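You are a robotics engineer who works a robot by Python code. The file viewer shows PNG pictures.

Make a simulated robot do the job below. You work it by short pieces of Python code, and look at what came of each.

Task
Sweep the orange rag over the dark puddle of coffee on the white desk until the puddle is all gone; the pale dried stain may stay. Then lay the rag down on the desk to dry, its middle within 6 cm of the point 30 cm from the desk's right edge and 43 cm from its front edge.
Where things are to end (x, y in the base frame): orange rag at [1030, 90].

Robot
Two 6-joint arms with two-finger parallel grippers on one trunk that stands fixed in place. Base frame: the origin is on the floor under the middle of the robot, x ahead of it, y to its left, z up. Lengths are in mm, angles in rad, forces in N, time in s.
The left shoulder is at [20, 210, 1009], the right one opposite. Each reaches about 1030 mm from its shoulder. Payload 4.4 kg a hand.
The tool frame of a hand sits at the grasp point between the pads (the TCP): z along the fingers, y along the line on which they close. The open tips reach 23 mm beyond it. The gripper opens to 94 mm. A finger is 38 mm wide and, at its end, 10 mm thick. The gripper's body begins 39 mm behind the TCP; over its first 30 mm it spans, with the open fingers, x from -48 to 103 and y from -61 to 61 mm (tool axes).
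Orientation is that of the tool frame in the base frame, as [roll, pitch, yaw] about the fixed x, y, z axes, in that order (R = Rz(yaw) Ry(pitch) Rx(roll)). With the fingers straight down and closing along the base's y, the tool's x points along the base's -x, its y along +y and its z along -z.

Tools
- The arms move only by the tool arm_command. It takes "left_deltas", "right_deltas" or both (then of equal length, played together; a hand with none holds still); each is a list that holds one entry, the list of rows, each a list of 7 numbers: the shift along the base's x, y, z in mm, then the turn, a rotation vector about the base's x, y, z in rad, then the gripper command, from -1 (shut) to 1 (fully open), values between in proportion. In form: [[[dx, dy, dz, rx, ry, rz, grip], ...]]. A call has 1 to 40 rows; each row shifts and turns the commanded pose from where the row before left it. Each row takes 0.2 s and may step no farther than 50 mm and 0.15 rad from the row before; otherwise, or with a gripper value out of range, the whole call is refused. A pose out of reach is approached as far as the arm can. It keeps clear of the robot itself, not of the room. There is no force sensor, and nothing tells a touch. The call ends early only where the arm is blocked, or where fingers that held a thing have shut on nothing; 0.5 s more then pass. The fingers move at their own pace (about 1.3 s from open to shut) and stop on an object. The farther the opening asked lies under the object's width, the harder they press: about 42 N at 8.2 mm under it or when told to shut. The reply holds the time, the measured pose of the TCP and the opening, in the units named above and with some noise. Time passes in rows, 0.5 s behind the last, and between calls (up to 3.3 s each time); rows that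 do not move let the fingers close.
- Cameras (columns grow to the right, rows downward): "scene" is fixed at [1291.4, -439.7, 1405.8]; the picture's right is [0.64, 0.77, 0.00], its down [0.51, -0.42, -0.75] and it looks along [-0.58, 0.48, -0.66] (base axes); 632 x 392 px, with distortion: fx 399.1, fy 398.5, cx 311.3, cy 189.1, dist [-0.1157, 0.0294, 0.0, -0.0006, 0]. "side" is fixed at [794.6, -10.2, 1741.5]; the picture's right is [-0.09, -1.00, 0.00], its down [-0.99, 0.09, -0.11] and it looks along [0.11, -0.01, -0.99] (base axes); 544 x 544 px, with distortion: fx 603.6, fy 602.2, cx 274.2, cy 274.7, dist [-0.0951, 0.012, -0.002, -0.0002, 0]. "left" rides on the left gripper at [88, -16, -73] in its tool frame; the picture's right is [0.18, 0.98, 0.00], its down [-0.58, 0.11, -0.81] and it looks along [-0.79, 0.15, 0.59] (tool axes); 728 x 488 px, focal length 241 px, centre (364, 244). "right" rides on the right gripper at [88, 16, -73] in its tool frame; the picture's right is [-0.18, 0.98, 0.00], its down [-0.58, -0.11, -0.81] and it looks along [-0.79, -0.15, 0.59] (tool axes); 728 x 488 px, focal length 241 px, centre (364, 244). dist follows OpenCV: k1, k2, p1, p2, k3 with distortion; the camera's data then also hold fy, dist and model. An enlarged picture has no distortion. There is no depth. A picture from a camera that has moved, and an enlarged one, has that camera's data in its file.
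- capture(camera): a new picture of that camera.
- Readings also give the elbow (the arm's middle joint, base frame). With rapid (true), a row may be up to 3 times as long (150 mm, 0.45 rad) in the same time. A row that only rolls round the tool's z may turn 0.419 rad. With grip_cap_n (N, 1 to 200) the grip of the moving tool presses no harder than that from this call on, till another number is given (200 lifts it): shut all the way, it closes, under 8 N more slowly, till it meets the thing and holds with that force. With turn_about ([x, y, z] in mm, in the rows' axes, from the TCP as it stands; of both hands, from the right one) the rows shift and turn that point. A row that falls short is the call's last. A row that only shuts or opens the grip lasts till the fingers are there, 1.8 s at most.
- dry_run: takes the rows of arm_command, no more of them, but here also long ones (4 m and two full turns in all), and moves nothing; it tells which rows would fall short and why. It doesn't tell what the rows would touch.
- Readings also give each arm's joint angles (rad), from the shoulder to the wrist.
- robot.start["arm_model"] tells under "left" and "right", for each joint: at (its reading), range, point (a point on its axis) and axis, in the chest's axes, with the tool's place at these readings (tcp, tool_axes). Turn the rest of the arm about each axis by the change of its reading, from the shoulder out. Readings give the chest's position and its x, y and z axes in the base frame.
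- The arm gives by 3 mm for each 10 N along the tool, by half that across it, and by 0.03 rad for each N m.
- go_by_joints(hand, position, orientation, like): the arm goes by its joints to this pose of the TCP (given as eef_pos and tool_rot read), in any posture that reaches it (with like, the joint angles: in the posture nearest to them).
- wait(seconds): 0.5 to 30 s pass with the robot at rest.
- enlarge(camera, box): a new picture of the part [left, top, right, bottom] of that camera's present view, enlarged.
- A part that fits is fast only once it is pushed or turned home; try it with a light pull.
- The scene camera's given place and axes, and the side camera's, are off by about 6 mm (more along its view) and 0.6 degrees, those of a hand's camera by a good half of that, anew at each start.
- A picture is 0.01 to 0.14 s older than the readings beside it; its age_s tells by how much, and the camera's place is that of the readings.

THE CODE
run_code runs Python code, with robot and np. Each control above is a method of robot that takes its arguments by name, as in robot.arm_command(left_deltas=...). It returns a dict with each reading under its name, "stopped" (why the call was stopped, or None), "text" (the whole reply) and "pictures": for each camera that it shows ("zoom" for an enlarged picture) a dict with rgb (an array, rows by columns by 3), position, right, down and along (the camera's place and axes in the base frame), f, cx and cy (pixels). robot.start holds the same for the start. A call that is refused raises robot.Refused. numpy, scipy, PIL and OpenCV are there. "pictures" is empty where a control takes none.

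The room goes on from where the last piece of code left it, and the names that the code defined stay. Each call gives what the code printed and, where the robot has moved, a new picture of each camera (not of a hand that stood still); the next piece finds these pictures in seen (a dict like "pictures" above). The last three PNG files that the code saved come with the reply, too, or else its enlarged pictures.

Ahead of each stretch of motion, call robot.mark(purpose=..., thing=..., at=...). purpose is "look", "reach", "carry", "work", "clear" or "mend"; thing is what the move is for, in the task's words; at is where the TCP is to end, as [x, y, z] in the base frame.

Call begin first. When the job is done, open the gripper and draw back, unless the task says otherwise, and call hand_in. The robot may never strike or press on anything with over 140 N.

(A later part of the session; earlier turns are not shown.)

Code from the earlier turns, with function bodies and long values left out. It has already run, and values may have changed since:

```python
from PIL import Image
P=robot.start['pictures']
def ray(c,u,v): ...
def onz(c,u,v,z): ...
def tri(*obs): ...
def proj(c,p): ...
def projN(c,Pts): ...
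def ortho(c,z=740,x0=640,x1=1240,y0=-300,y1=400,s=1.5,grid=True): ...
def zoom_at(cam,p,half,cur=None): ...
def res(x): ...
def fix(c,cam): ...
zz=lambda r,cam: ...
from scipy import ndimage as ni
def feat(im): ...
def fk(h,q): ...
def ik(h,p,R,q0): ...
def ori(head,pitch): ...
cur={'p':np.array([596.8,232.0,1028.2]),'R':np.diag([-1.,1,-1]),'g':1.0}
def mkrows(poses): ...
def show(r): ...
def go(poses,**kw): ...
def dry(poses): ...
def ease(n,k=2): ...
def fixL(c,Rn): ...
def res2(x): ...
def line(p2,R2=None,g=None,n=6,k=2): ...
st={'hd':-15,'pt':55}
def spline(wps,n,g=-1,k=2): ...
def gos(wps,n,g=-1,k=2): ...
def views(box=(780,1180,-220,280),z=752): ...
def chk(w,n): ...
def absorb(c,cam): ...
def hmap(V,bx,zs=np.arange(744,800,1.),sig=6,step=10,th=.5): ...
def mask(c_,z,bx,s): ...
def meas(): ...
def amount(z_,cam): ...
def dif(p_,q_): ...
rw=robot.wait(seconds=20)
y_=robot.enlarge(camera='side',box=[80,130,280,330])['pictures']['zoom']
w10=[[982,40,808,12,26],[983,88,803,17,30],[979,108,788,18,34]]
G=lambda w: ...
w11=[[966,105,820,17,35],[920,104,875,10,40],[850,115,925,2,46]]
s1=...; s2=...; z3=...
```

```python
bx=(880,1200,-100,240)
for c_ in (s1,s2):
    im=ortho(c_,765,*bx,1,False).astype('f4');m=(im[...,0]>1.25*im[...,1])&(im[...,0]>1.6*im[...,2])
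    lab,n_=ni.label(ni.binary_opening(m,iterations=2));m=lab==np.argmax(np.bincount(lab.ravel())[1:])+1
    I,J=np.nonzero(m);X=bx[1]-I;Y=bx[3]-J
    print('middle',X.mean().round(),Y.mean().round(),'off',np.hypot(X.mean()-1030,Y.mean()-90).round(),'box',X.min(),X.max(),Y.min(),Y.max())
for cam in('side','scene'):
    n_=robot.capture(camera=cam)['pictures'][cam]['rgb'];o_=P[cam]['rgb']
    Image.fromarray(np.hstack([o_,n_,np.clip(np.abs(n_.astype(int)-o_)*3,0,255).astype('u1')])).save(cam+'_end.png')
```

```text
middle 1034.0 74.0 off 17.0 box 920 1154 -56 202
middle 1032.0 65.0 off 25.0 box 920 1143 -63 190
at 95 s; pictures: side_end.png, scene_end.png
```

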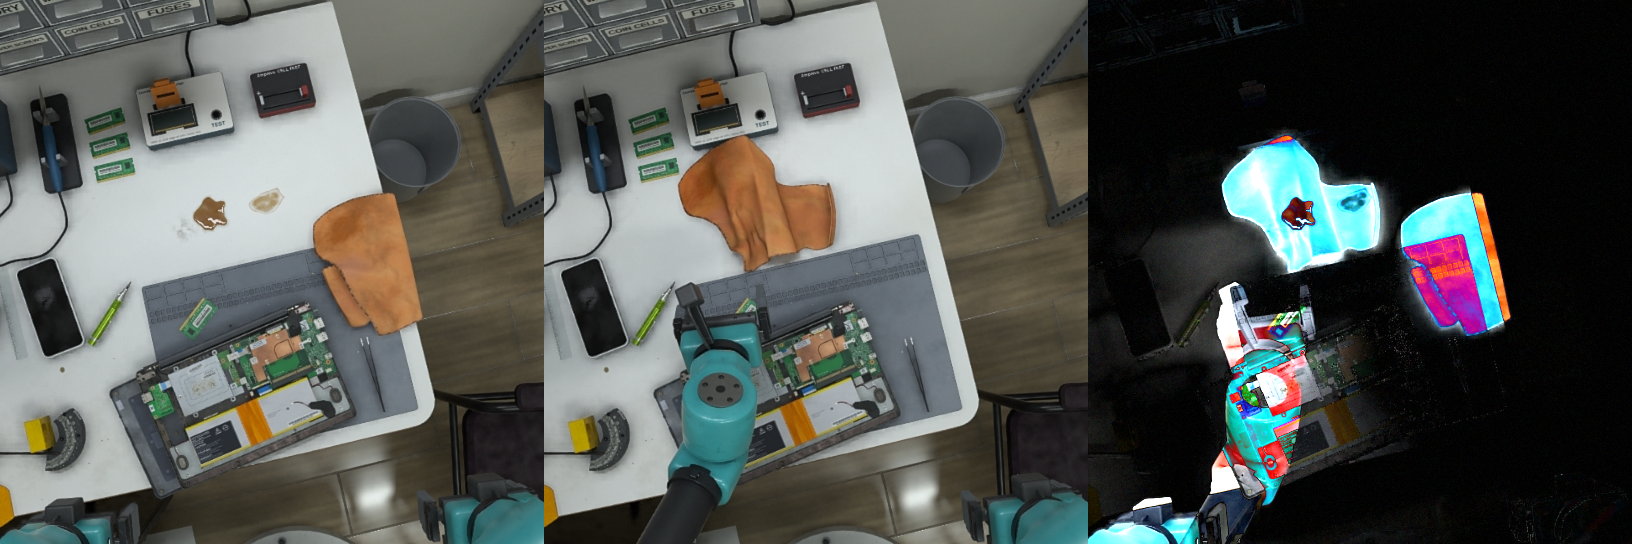

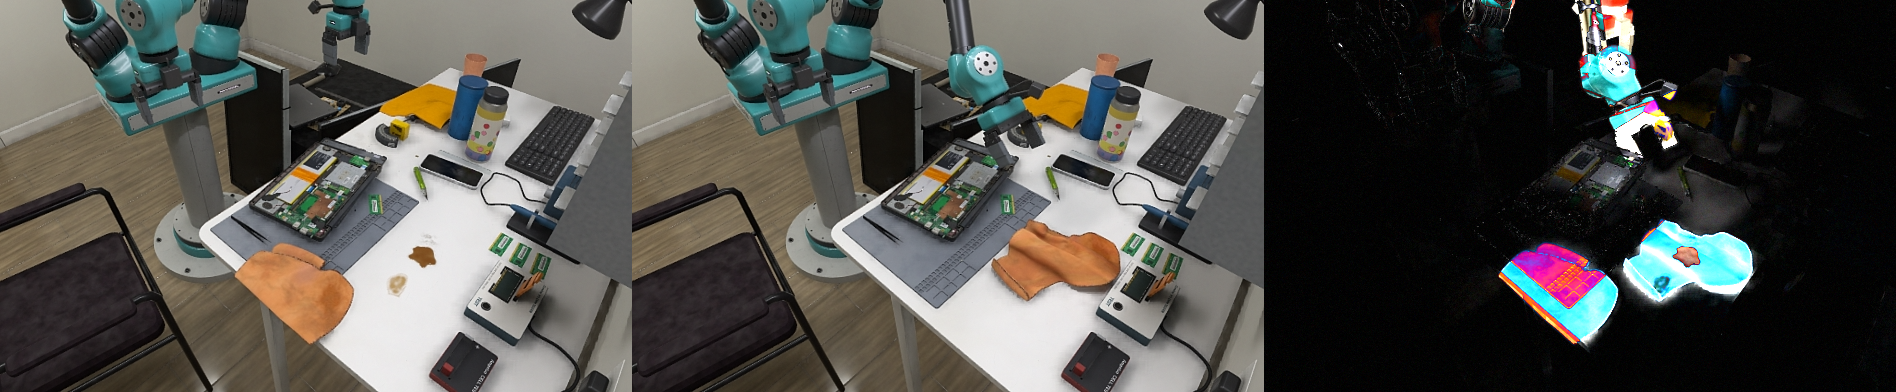

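Request:
hand_in()

```text
Handed in.
```

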